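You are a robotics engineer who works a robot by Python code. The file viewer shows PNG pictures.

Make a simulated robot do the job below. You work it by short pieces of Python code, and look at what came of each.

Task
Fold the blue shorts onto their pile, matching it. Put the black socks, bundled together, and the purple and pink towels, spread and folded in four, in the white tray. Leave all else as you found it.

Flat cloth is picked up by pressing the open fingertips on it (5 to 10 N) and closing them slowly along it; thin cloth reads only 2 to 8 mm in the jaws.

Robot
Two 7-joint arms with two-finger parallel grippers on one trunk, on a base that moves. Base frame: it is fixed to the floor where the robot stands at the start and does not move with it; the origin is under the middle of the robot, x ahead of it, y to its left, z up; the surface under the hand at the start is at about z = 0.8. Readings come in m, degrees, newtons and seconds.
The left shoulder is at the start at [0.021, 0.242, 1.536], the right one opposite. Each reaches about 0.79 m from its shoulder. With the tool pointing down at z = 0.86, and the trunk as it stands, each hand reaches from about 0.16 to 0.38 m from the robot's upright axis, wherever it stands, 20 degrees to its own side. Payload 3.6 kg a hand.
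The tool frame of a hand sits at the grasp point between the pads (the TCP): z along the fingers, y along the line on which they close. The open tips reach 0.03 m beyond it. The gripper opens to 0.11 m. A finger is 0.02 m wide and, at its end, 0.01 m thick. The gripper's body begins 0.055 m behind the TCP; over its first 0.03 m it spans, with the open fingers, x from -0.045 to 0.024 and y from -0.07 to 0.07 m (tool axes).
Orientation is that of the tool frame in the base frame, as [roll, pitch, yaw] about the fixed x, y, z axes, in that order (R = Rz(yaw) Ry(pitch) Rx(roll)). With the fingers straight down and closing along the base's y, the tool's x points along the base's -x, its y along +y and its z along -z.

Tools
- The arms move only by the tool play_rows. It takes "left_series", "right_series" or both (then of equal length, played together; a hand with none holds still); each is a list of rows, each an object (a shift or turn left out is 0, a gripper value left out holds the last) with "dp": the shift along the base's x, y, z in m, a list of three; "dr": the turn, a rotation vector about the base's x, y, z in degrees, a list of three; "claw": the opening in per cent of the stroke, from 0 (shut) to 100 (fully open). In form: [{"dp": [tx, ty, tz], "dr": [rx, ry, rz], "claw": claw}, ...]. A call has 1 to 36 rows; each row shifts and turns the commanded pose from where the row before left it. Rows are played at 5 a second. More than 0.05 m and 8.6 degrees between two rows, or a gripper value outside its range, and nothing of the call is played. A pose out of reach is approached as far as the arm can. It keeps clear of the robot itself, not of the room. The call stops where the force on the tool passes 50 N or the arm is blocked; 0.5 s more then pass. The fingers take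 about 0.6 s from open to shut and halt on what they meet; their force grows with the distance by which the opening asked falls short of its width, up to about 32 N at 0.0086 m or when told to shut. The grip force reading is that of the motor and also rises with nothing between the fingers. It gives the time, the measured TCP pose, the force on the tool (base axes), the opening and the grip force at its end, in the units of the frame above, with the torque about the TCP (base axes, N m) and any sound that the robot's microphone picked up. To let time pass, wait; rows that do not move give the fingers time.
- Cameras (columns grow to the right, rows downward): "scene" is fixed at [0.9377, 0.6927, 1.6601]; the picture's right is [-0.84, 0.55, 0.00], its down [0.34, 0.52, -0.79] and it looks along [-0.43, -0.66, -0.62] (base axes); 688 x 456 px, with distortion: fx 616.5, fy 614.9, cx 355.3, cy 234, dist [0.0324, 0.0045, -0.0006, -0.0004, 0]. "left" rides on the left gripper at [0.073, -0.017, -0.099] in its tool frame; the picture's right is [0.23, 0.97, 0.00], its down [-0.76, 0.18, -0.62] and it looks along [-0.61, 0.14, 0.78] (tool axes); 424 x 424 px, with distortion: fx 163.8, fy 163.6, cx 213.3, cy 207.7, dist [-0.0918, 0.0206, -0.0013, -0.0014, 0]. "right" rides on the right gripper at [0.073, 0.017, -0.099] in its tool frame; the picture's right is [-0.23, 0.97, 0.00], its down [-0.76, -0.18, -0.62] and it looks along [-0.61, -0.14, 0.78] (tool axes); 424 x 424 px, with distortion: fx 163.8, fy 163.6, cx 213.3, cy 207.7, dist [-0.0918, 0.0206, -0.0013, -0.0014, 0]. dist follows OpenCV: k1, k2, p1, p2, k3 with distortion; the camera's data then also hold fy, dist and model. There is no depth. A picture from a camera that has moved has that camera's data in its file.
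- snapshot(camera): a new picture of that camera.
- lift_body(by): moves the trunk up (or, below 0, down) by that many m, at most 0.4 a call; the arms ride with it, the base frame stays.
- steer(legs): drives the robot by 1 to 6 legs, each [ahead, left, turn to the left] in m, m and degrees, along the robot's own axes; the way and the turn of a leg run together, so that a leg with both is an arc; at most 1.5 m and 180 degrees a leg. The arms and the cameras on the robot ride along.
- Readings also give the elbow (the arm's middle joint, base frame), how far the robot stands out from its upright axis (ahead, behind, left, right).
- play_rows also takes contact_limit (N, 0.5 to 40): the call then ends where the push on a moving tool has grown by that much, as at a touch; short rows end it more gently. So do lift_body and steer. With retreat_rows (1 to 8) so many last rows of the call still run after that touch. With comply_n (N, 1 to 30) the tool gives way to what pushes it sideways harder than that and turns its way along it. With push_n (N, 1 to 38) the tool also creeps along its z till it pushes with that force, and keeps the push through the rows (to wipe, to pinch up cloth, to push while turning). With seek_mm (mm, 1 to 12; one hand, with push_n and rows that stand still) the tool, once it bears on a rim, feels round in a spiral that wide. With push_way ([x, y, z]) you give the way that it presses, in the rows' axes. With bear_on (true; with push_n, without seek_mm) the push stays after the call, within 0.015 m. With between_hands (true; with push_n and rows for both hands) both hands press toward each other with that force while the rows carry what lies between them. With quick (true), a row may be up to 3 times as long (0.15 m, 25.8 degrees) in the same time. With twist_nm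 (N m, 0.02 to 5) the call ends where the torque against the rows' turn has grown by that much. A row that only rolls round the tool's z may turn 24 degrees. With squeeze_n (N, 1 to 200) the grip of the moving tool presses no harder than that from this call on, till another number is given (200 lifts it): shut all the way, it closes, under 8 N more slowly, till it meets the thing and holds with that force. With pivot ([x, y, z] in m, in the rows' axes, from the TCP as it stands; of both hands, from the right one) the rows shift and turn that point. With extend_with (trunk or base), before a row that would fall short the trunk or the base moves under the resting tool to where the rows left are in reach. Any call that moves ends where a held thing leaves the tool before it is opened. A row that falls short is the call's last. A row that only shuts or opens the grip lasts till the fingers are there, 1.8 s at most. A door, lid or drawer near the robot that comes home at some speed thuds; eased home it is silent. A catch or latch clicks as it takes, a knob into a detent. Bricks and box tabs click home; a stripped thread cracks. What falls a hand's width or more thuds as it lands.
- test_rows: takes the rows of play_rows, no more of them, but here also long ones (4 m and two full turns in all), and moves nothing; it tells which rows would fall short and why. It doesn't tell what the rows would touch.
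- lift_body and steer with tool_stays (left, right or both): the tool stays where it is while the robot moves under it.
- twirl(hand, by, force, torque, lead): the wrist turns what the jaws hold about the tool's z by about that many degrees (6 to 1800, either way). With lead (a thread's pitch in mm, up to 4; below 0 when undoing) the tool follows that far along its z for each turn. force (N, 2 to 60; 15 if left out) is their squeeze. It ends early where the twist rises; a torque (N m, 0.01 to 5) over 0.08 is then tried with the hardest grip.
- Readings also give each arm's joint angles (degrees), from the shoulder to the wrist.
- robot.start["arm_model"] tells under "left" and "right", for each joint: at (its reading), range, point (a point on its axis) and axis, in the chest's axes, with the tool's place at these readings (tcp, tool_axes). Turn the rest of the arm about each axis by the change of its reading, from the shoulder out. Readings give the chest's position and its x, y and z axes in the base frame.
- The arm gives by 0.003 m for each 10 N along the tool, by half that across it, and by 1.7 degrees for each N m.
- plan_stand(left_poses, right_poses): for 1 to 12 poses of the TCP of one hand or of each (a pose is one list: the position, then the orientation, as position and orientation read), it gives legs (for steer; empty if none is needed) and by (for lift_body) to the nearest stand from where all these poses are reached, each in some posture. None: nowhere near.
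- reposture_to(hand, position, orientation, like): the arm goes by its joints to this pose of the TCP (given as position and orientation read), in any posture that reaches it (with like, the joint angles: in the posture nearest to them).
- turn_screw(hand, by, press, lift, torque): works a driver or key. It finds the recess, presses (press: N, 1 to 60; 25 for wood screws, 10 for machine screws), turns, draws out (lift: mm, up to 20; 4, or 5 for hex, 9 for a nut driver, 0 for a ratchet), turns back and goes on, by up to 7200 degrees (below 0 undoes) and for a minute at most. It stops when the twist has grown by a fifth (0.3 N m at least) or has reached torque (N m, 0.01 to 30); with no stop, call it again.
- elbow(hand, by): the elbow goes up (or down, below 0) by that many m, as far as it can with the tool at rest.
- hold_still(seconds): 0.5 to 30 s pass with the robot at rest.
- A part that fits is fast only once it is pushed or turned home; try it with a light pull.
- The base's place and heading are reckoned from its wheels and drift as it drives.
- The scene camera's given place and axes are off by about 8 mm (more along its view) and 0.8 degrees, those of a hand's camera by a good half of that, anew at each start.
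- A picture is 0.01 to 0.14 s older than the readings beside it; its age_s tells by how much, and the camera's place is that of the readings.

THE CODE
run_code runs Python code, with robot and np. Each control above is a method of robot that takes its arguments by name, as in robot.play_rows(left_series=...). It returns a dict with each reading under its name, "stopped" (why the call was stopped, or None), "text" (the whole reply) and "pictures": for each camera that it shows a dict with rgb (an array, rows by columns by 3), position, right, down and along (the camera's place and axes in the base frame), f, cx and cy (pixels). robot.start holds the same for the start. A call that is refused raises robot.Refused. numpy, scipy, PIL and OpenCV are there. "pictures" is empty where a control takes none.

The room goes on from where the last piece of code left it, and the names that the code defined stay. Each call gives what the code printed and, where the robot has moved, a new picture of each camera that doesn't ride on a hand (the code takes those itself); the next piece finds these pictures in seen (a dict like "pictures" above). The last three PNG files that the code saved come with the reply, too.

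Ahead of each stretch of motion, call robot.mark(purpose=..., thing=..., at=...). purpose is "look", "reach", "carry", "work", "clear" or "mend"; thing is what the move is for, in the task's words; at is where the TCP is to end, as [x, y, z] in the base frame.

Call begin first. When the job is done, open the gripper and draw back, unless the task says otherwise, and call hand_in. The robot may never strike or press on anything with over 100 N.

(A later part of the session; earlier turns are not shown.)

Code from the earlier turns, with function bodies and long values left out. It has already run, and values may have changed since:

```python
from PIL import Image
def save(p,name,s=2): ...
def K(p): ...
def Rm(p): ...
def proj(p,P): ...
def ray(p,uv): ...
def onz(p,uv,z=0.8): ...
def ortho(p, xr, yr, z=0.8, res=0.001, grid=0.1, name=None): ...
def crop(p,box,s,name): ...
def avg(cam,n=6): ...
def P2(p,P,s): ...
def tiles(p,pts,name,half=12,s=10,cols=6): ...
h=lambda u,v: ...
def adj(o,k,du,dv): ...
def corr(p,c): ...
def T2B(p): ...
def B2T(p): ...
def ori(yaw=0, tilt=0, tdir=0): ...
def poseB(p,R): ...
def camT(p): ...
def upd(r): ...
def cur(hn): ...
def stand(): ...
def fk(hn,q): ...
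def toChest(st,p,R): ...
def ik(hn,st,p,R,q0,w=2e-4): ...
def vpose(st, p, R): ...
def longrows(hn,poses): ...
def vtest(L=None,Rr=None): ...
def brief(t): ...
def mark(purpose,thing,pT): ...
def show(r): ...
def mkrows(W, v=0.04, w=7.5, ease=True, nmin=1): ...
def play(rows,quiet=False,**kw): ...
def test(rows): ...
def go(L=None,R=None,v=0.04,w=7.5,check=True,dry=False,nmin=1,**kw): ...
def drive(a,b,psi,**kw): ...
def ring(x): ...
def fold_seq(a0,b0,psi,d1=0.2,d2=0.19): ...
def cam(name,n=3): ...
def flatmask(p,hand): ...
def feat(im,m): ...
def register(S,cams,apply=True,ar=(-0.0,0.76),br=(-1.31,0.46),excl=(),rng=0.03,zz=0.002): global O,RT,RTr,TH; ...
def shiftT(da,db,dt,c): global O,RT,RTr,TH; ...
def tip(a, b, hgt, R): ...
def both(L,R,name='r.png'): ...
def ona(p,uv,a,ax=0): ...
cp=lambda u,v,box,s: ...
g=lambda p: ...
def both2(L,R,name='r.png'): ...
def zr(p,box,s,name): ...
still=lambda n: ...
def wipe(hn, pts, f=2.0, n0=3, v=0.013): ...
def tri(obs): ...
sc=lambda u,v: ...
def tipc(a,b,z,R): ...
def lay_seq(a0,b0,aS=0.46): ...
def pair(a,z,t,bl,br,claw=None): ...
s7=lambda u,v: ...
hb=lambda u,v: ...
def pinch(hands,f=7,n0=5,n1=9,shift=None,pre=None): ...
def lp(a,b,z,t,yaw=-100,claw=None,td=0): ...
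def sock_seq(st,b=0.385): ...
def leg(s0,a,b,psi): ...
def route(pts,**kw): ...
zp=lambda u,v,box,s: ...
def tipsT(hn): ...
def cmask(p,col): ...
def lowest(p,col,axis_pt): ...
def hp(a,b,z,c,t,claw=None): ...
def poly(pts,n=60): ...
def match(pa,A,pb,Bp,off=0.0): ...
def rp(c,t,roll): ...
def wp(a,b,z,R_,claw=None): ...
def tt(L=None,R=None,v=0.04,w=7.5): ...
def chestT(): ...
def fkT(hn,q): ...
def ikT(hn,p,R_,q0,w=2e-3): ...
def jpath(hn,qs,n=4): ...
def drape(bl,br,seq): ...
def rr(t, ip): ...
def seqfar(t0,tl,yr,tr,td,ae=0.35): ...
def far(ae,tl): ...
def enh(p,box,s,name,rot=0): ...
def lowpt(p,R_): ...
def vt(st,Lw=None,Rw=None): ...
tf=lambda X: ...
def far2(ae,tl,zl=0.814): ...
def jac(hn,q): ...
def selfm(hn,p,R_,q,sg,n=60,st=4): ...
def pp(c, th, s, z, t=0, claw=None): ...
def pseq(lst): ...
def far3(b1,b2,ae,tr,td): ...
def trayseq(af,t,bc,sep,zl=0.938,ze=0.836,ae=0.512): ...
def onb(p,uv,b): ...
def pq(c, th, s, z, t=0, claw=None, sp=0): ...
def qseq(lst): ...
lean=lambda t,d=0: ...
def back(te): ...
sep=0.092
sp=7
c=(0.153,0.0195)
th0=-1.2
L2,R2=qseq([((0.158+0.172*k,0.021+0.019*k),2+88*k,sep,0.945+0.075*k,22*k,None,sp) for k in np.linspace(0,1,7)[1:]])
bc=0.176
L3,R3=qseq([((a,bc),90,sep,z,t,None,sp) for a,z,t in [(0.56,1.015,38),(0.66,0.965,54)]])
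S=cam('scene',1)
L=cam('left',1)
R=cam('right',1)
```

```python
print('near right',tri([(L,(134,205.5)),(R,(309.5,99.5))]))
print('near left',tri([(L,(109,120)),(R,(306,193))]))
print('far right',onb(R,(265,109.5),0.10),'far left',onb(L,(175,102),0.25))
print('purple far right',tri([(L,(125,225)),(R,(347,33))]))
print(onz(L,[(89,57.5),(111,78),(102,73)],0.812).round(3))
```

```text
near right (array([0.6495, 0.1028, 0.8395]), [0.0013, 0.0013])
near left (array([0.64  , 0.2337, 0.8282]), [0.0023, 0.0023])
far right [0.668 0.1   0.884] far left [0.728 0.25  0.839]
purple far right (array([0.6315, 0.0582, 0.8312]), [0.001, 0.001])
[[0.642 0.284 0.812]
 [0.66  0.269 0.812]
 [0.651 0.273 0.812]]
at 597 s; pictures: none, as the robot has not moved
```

```python
L3,R3=qseq([((a,bc),90,sep,z,t,None,sp) for a,z,t in [(0.643,0.949,53),(0.612,0.943,50),(0.577,0.928,45),(0.54,0.895,38),(0.507,0.848,28)]])
mark('carry','pink towel',L3[-1][0])
r=go(L=L3,R=R3,v=0.02,w=5)
S=cam('scene',3); L=cam('left',3); R=cam('right',3); both(g(L),g(R)); crop(g(S),(90,330,290,456),6,'a.png')
Image.fromarray(np.hstack([ortho(p_,(0.42,0.75),(0.0,0.36),0.825,0.0005,0.05) for p_ in (L,R)])).save('o.png')
```

```text
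t 599.5 stopped: None | stand [-0.132  0.167  0.473  1.203]
  left [0.493  0.226  0.8744] z-axis [ 0.47 -0.12 -0.88] w 0.0072 gf 21.4 F [0.7, -0.1, 0.3] q [ 64.  13. -65.  72.  61. -83. -16.] elb [0.2  0.45 1.04]
  right [0.4932 0.1271 0.8748] z-axis [ 0.47  0.12 -0.88] w 0.0072 gf 28.6 F [0.1, -0.9, 0.4] q [ 59.   8. -56.  70.  55. -88. -17.] elb [ 0.19 -0.09  1.02]
  >> ["left joints allow a turn about the tool's z of: [160.0, -220.0]", "right joints allow a turn about the tool's z of: [190.0, -170.0]"]
at 599 s; pictures: scene, r.png, a.png, o.png
```

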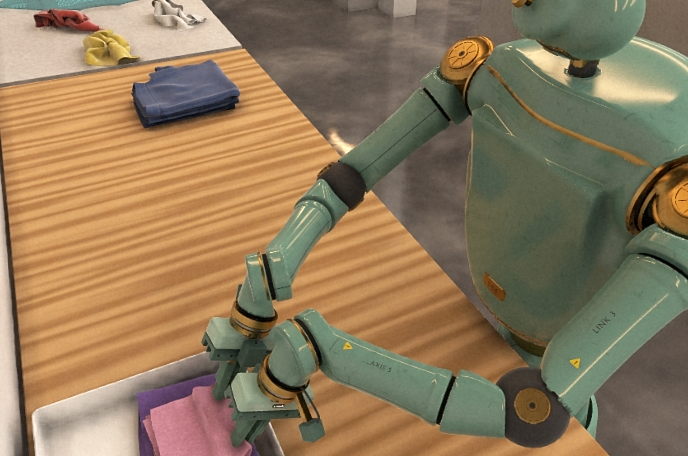

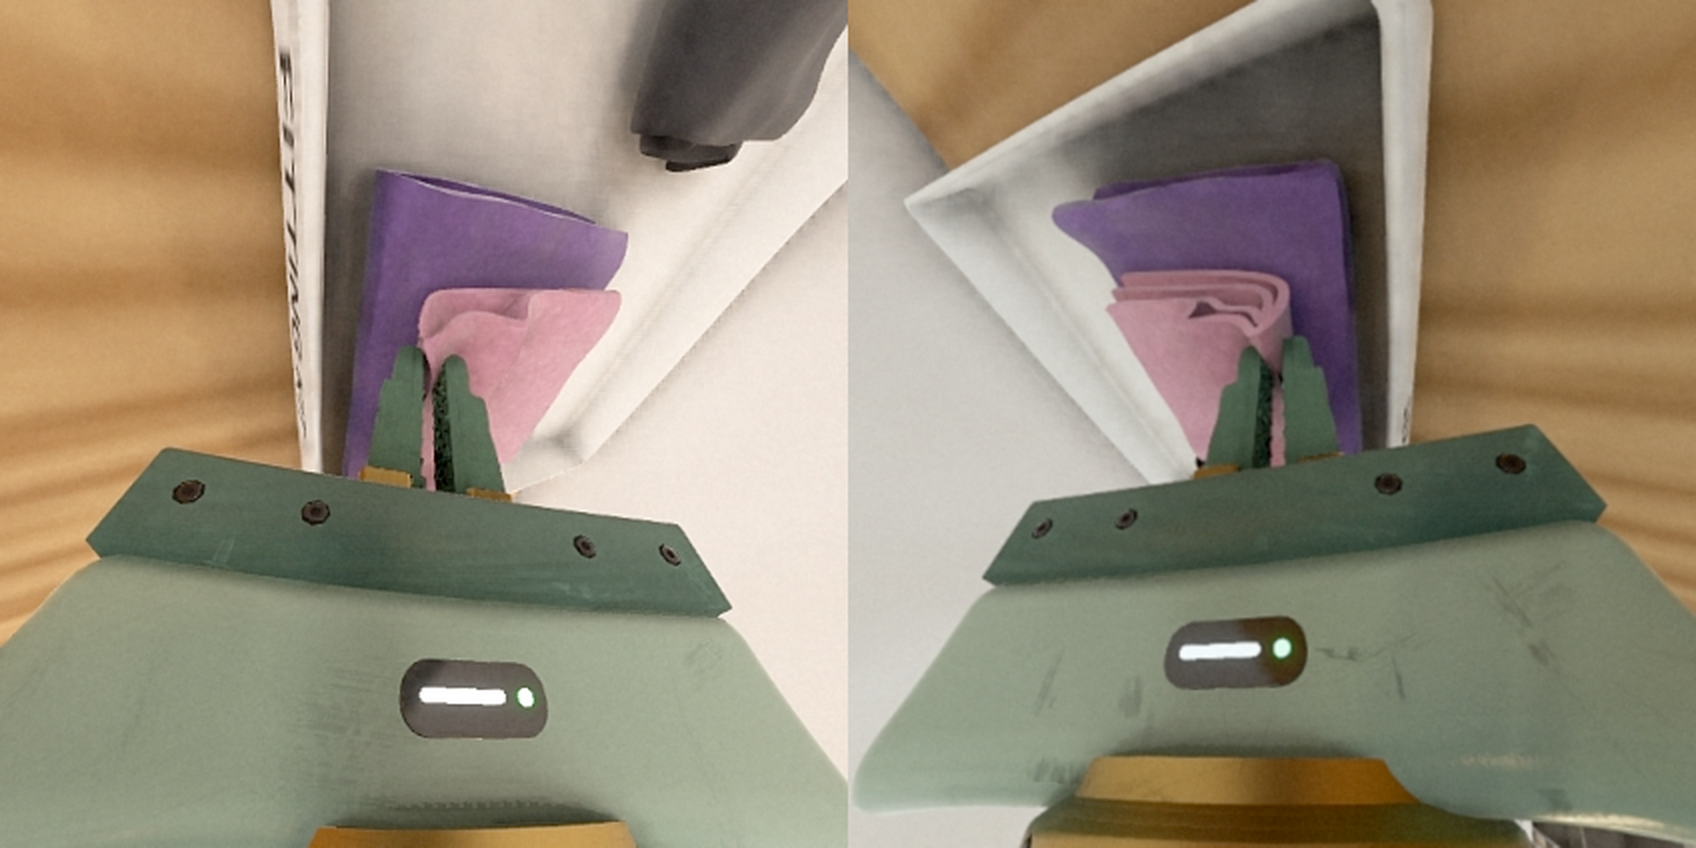

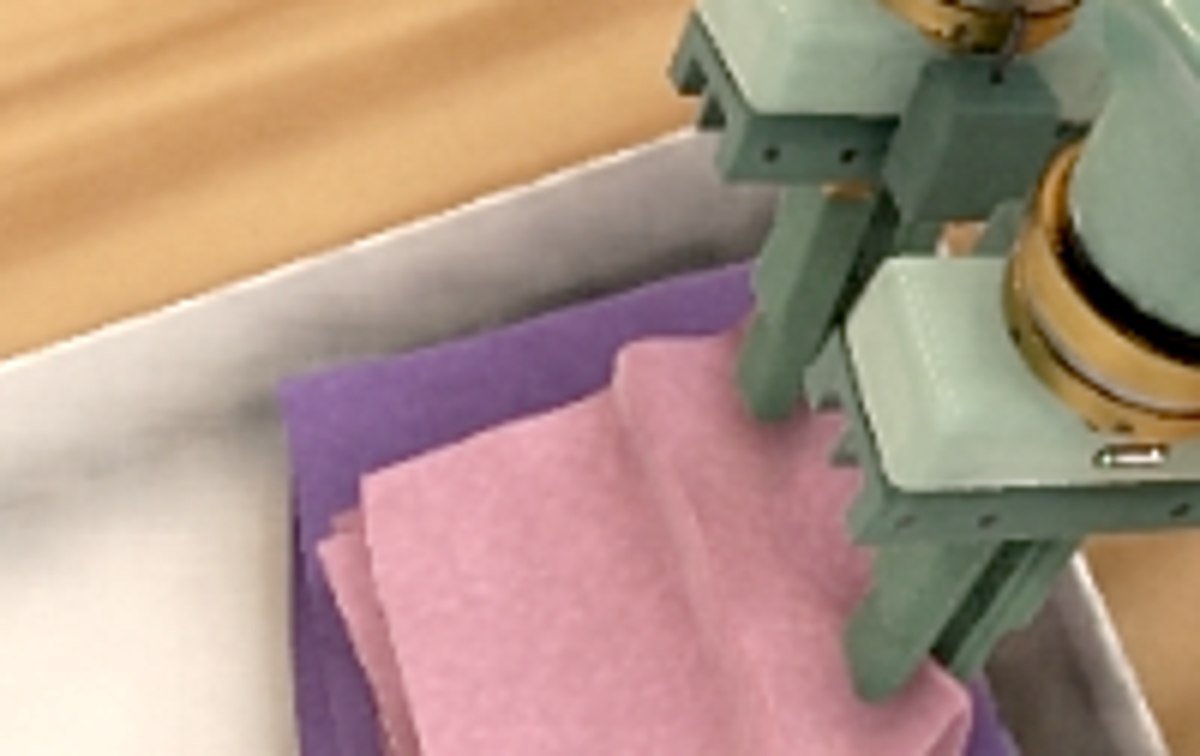

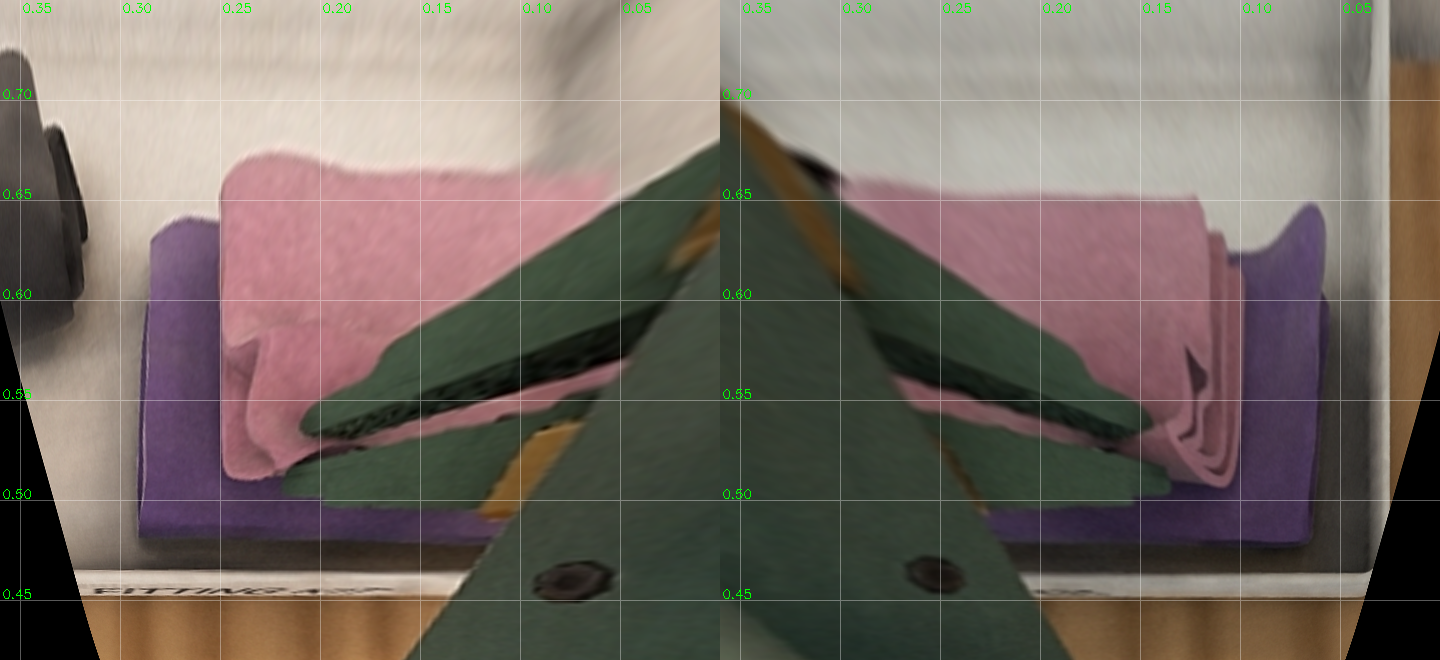

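```python
P_=lambda a,z,t,cl,s_=None: pq((a,bc),90,s_ or sep,z,t,cl,sp)
a1=P_(0.501,0.849,26,24); a2=P_(0.490,0.878,25,26); a3=P_(0.46,0.98,18,40,0.16)
mark('clear','pink towel',a3[0][0])
r=go(L=[a1[0]],R=[a1[1]],nmin=4,quiet=True)
r=go(L=[a2[0],a3[0]],R=[a2[1],a3[1]],v=0.03)
S=cam('scene',3); L=cam('left',3); R=cam('right',3); both(g(L),g(R)); crop(g(S),(90,330,290,456),6,'a.png')
Image.fromarray(np.hstack([ortho(p_,(0.42,0.75),(0.0,0.36),0.83,0.0005,0.05) for p_ in (L,R)])).save('o.png')
```

```text
t 602.4 stopped: None | stand [-0.132  0.167  0.473  1.203]
  left [0.451  0.2599 1.008 ] z-axis [ 0.3  -0.12 -0.95] w 0.0426 gf 0.0 F [0.6, -0.2, 0.2] q [  76.   21.  -60.   87.   94. -115.    1.] elb [0.22 0.5  1.1 ]
  right [0.4509 0.0917 1.0089] z-axis [ 0.31  0.12 -0.94] w 0.0426 gf 0.1 F [-0.2, -0.8, 0.0] q [  68.   14.  -48.   87.   90. -126.    3.] elb [ 0.22 -0.13  1.07]
  >> ["left joints allow a turn about the tool's z of: [170.0, -170.0]", "right joints allow a turn about the tool's z of: [190.0, -170.0]"]
at 602 s; pictures: scene, r.png, a.png, o.png
```

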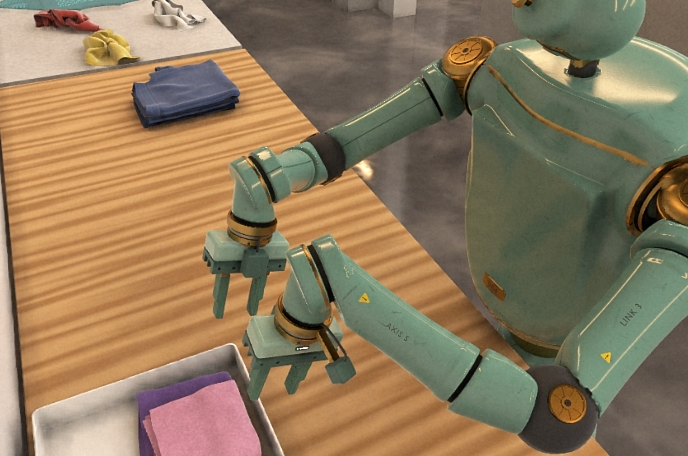

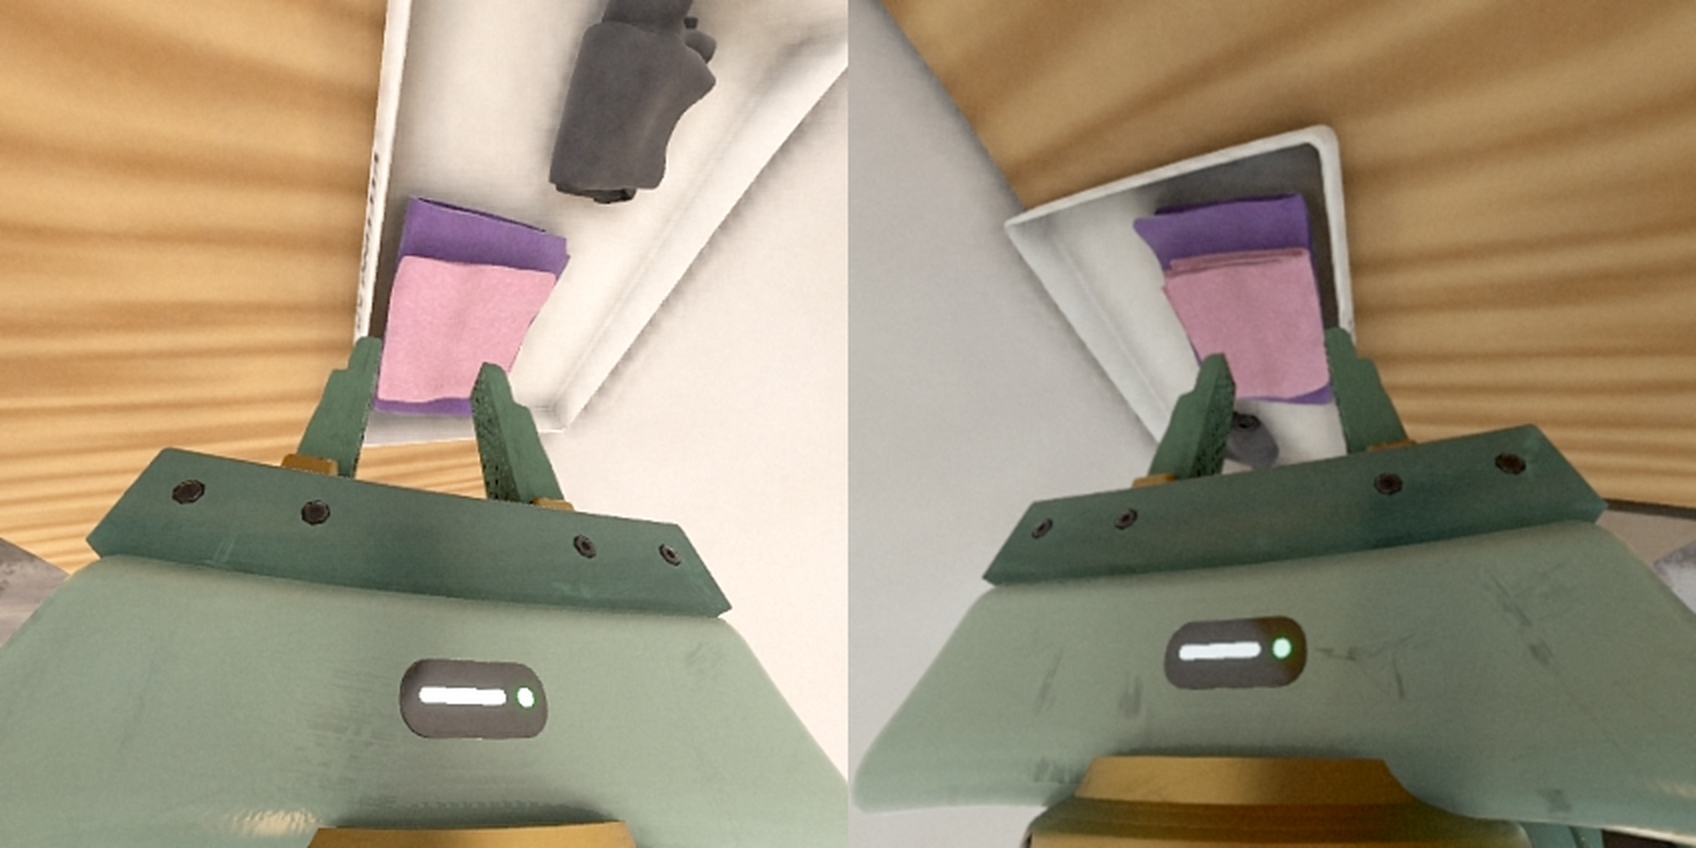

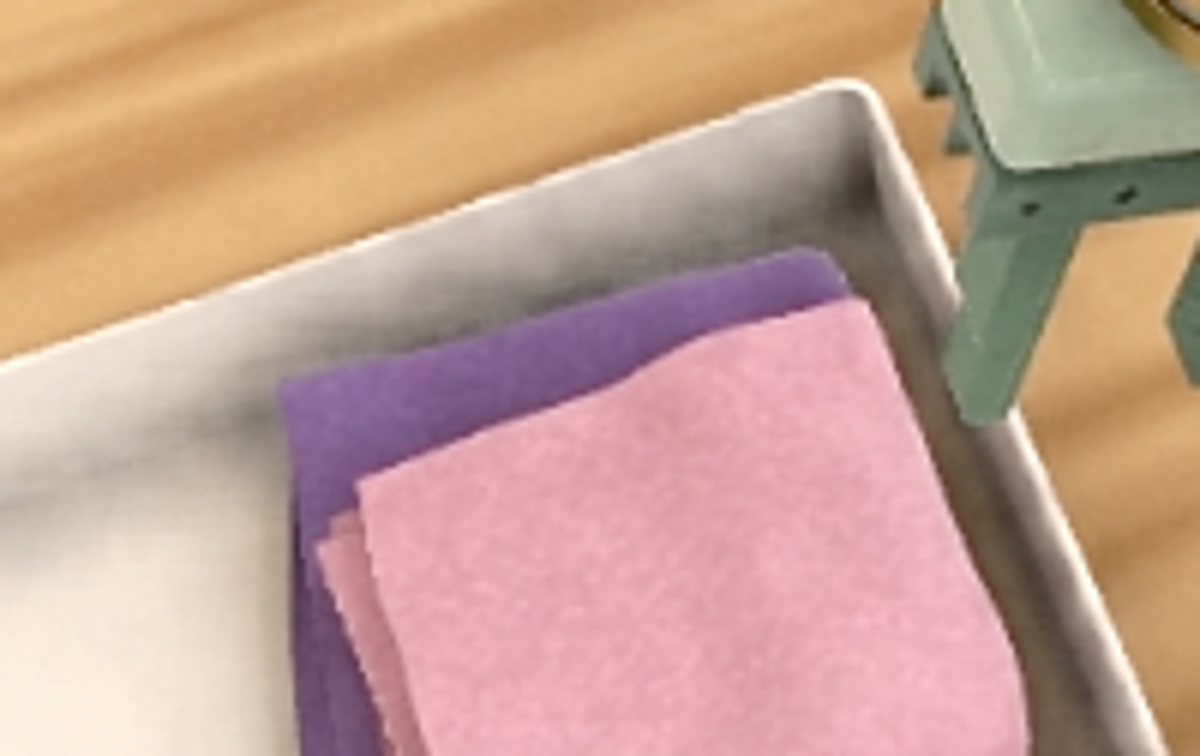

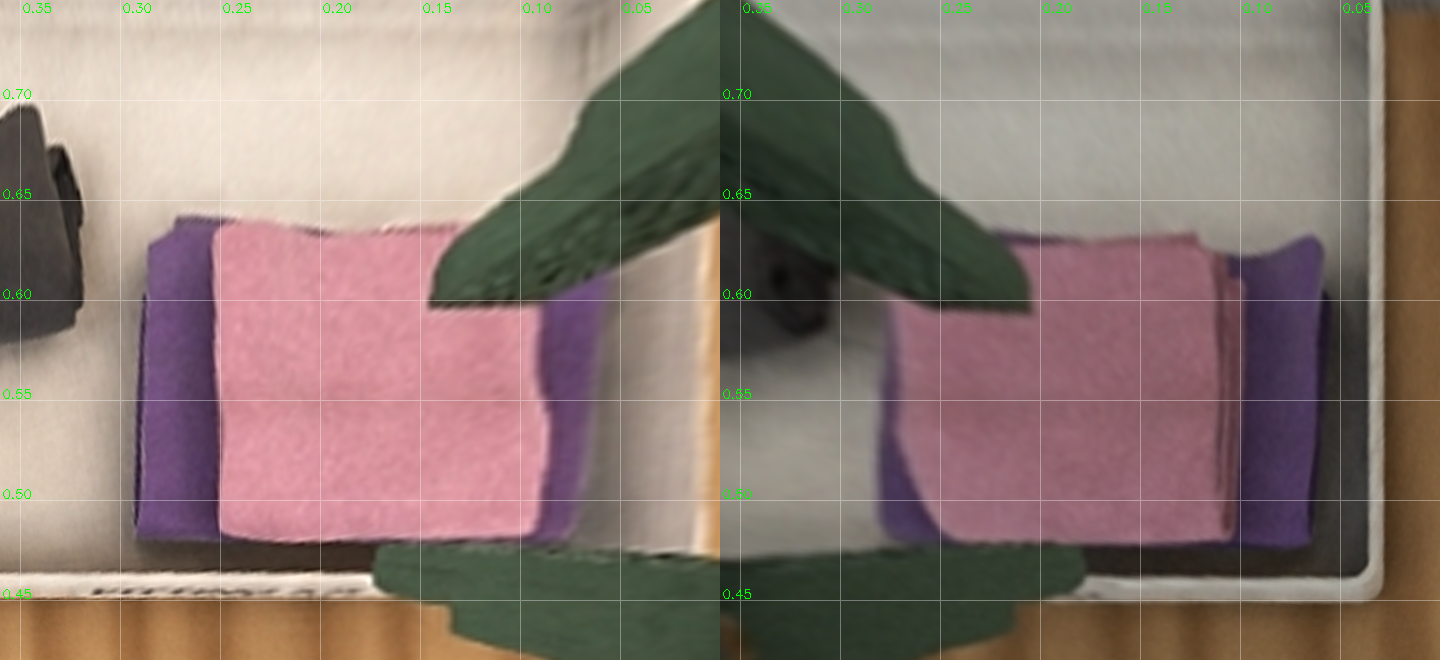

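```python
Lw=[wp(0.36,0.33,1.05,ori(-85,20,-20),70)]; Rw=[wp(0.36,0.0,1.05,ori(85,20,20),70)]
print(brief(tt(Lw,Rw)))
mark('clear','pink towel',Lw[-1][0])
r=go(L=Lw,R=Rw,v=0.03)
robot.hold_still(seconds=1.5)
S=cam('scene',3); L=cam('left',3); R=cam('right',3); both(g(L),g(R))
s0=robot.start['pictures']['scene']['rgb']
Image.fromarray(np.vstack([s0,S['rgb']])).resize((1032,1368),Image.LANCZOS).save('s.png')
Image.fromarray(np.vstack([g({'rgb':s0})['rgb'][0:150,0:300],g(S)['rgb'][0:150,0:300]])).resize((1200,1200),Image.LANCZOS).save('a.png')
```

```text
every row is in reach
t 604.7 stopped: None | stand [-0.132  0.167  0.473  1.203]
  left [0.3507 0.3329 1.0779] z-axis [ 0.32 -0.13 -0.94] w 0.0777 gf 0.0 F [0.6, -0.2, 0.1] q [  83.   42.  -61.  117.  115. -121.   24.] elb [0.18 0.6  1.15]
  right [ 0.3496 -0.0037  1.0774] z-axis [ 0.32  0.11 -0.94] w 0.0774 gf 0.0 F [0.0, -0.9, -0.2] q [  75.   40.  -51.  118.  118. -134.   30.] elb [ 0.18 -0.26  1.12]
  >> ["left joints allow a turn about the tool's z of: [220.0, -160.0]", "right joints allow a turn about the tool's z of: [150.0, -220.0]"]
at 606 s; pictures: scene, r.png, s.png, a.png
```

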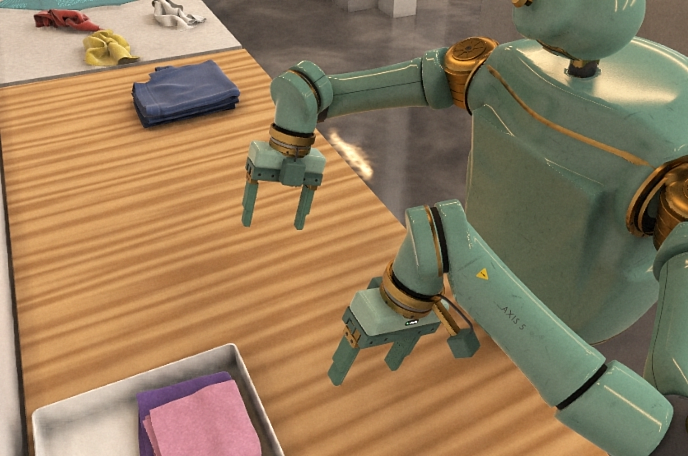

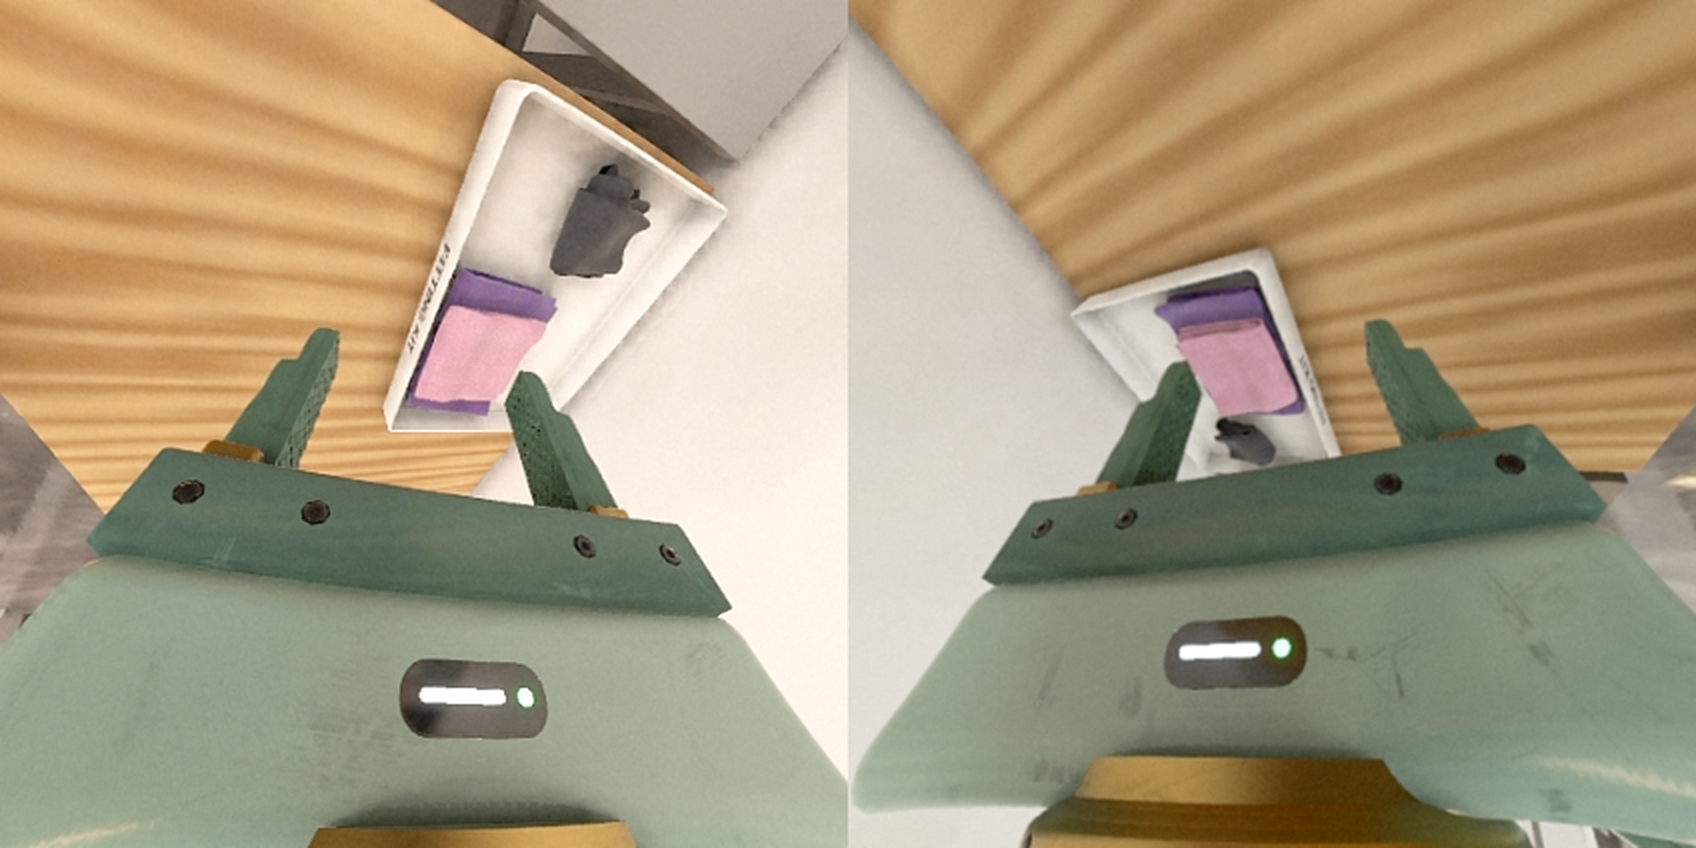

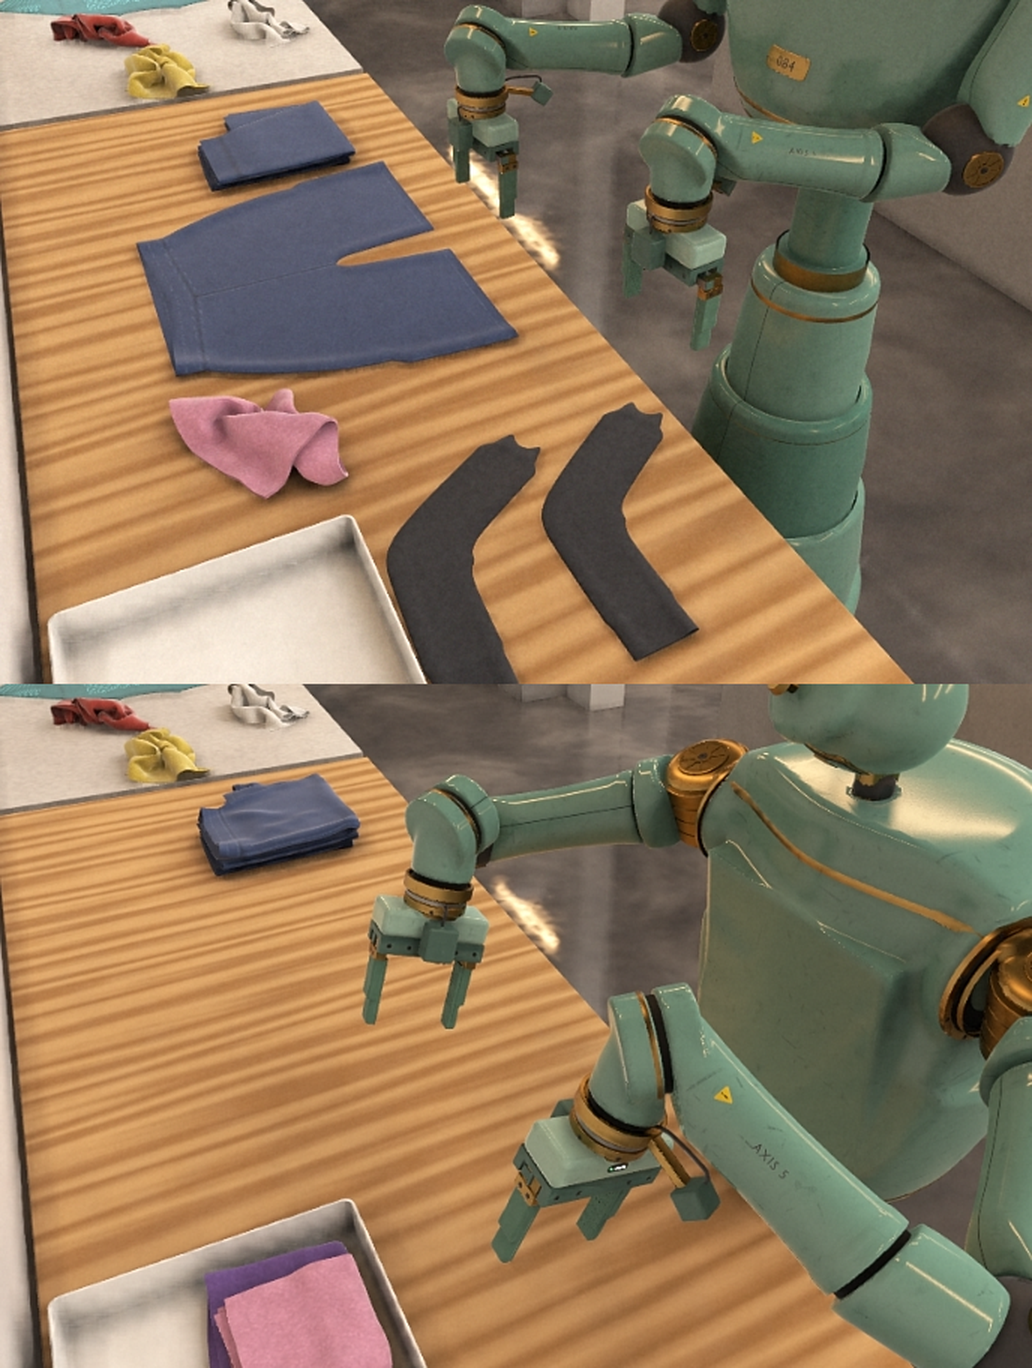

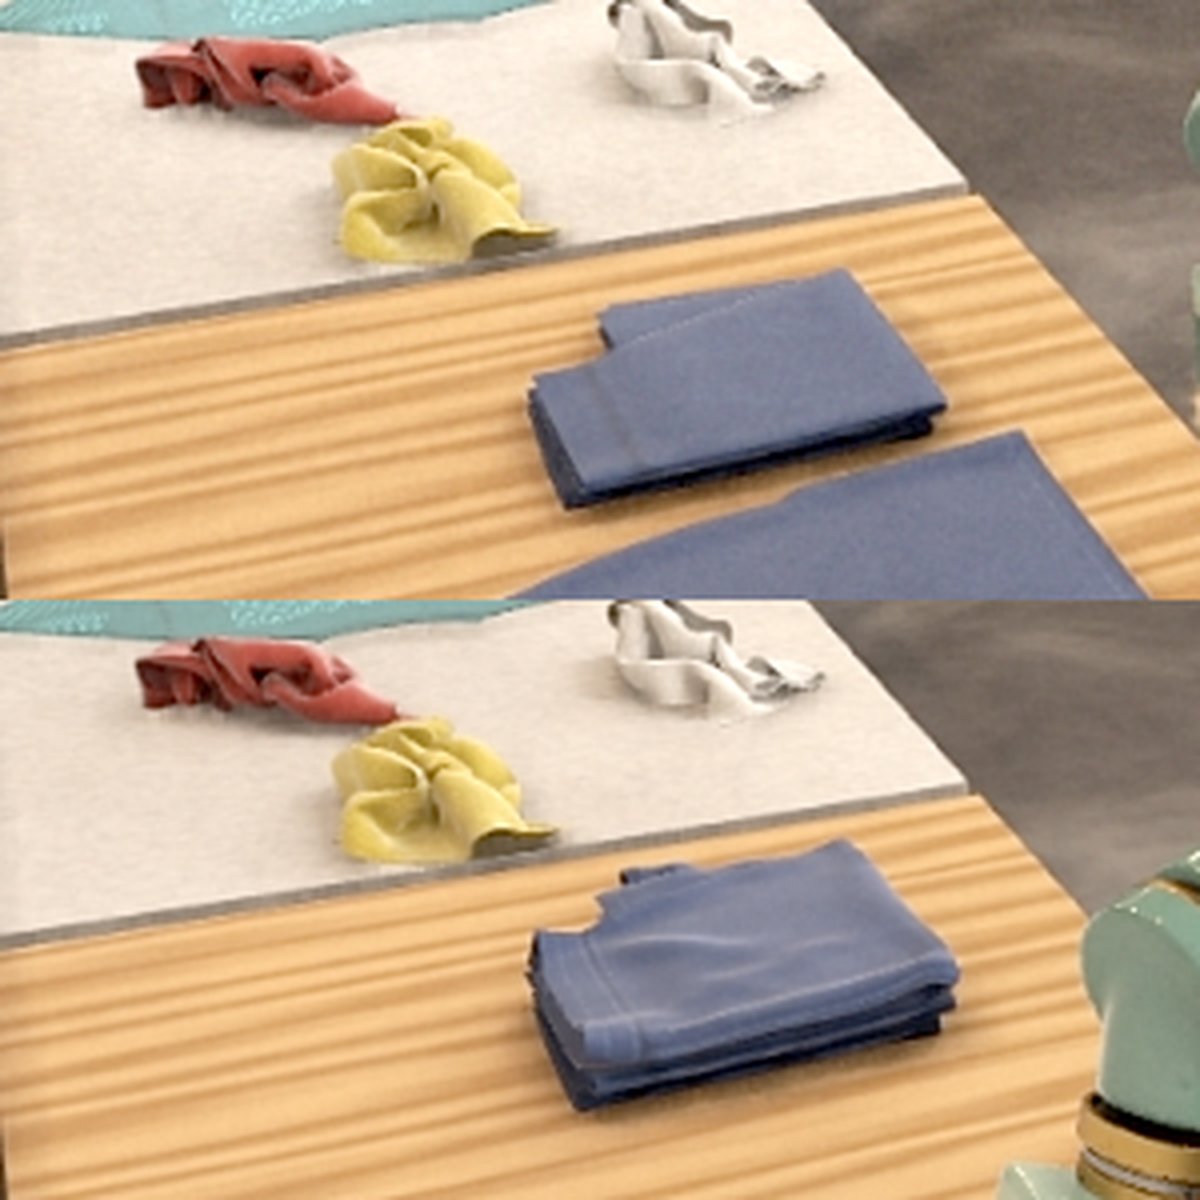

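Request:
hand_in()

```text
Handed in.
```

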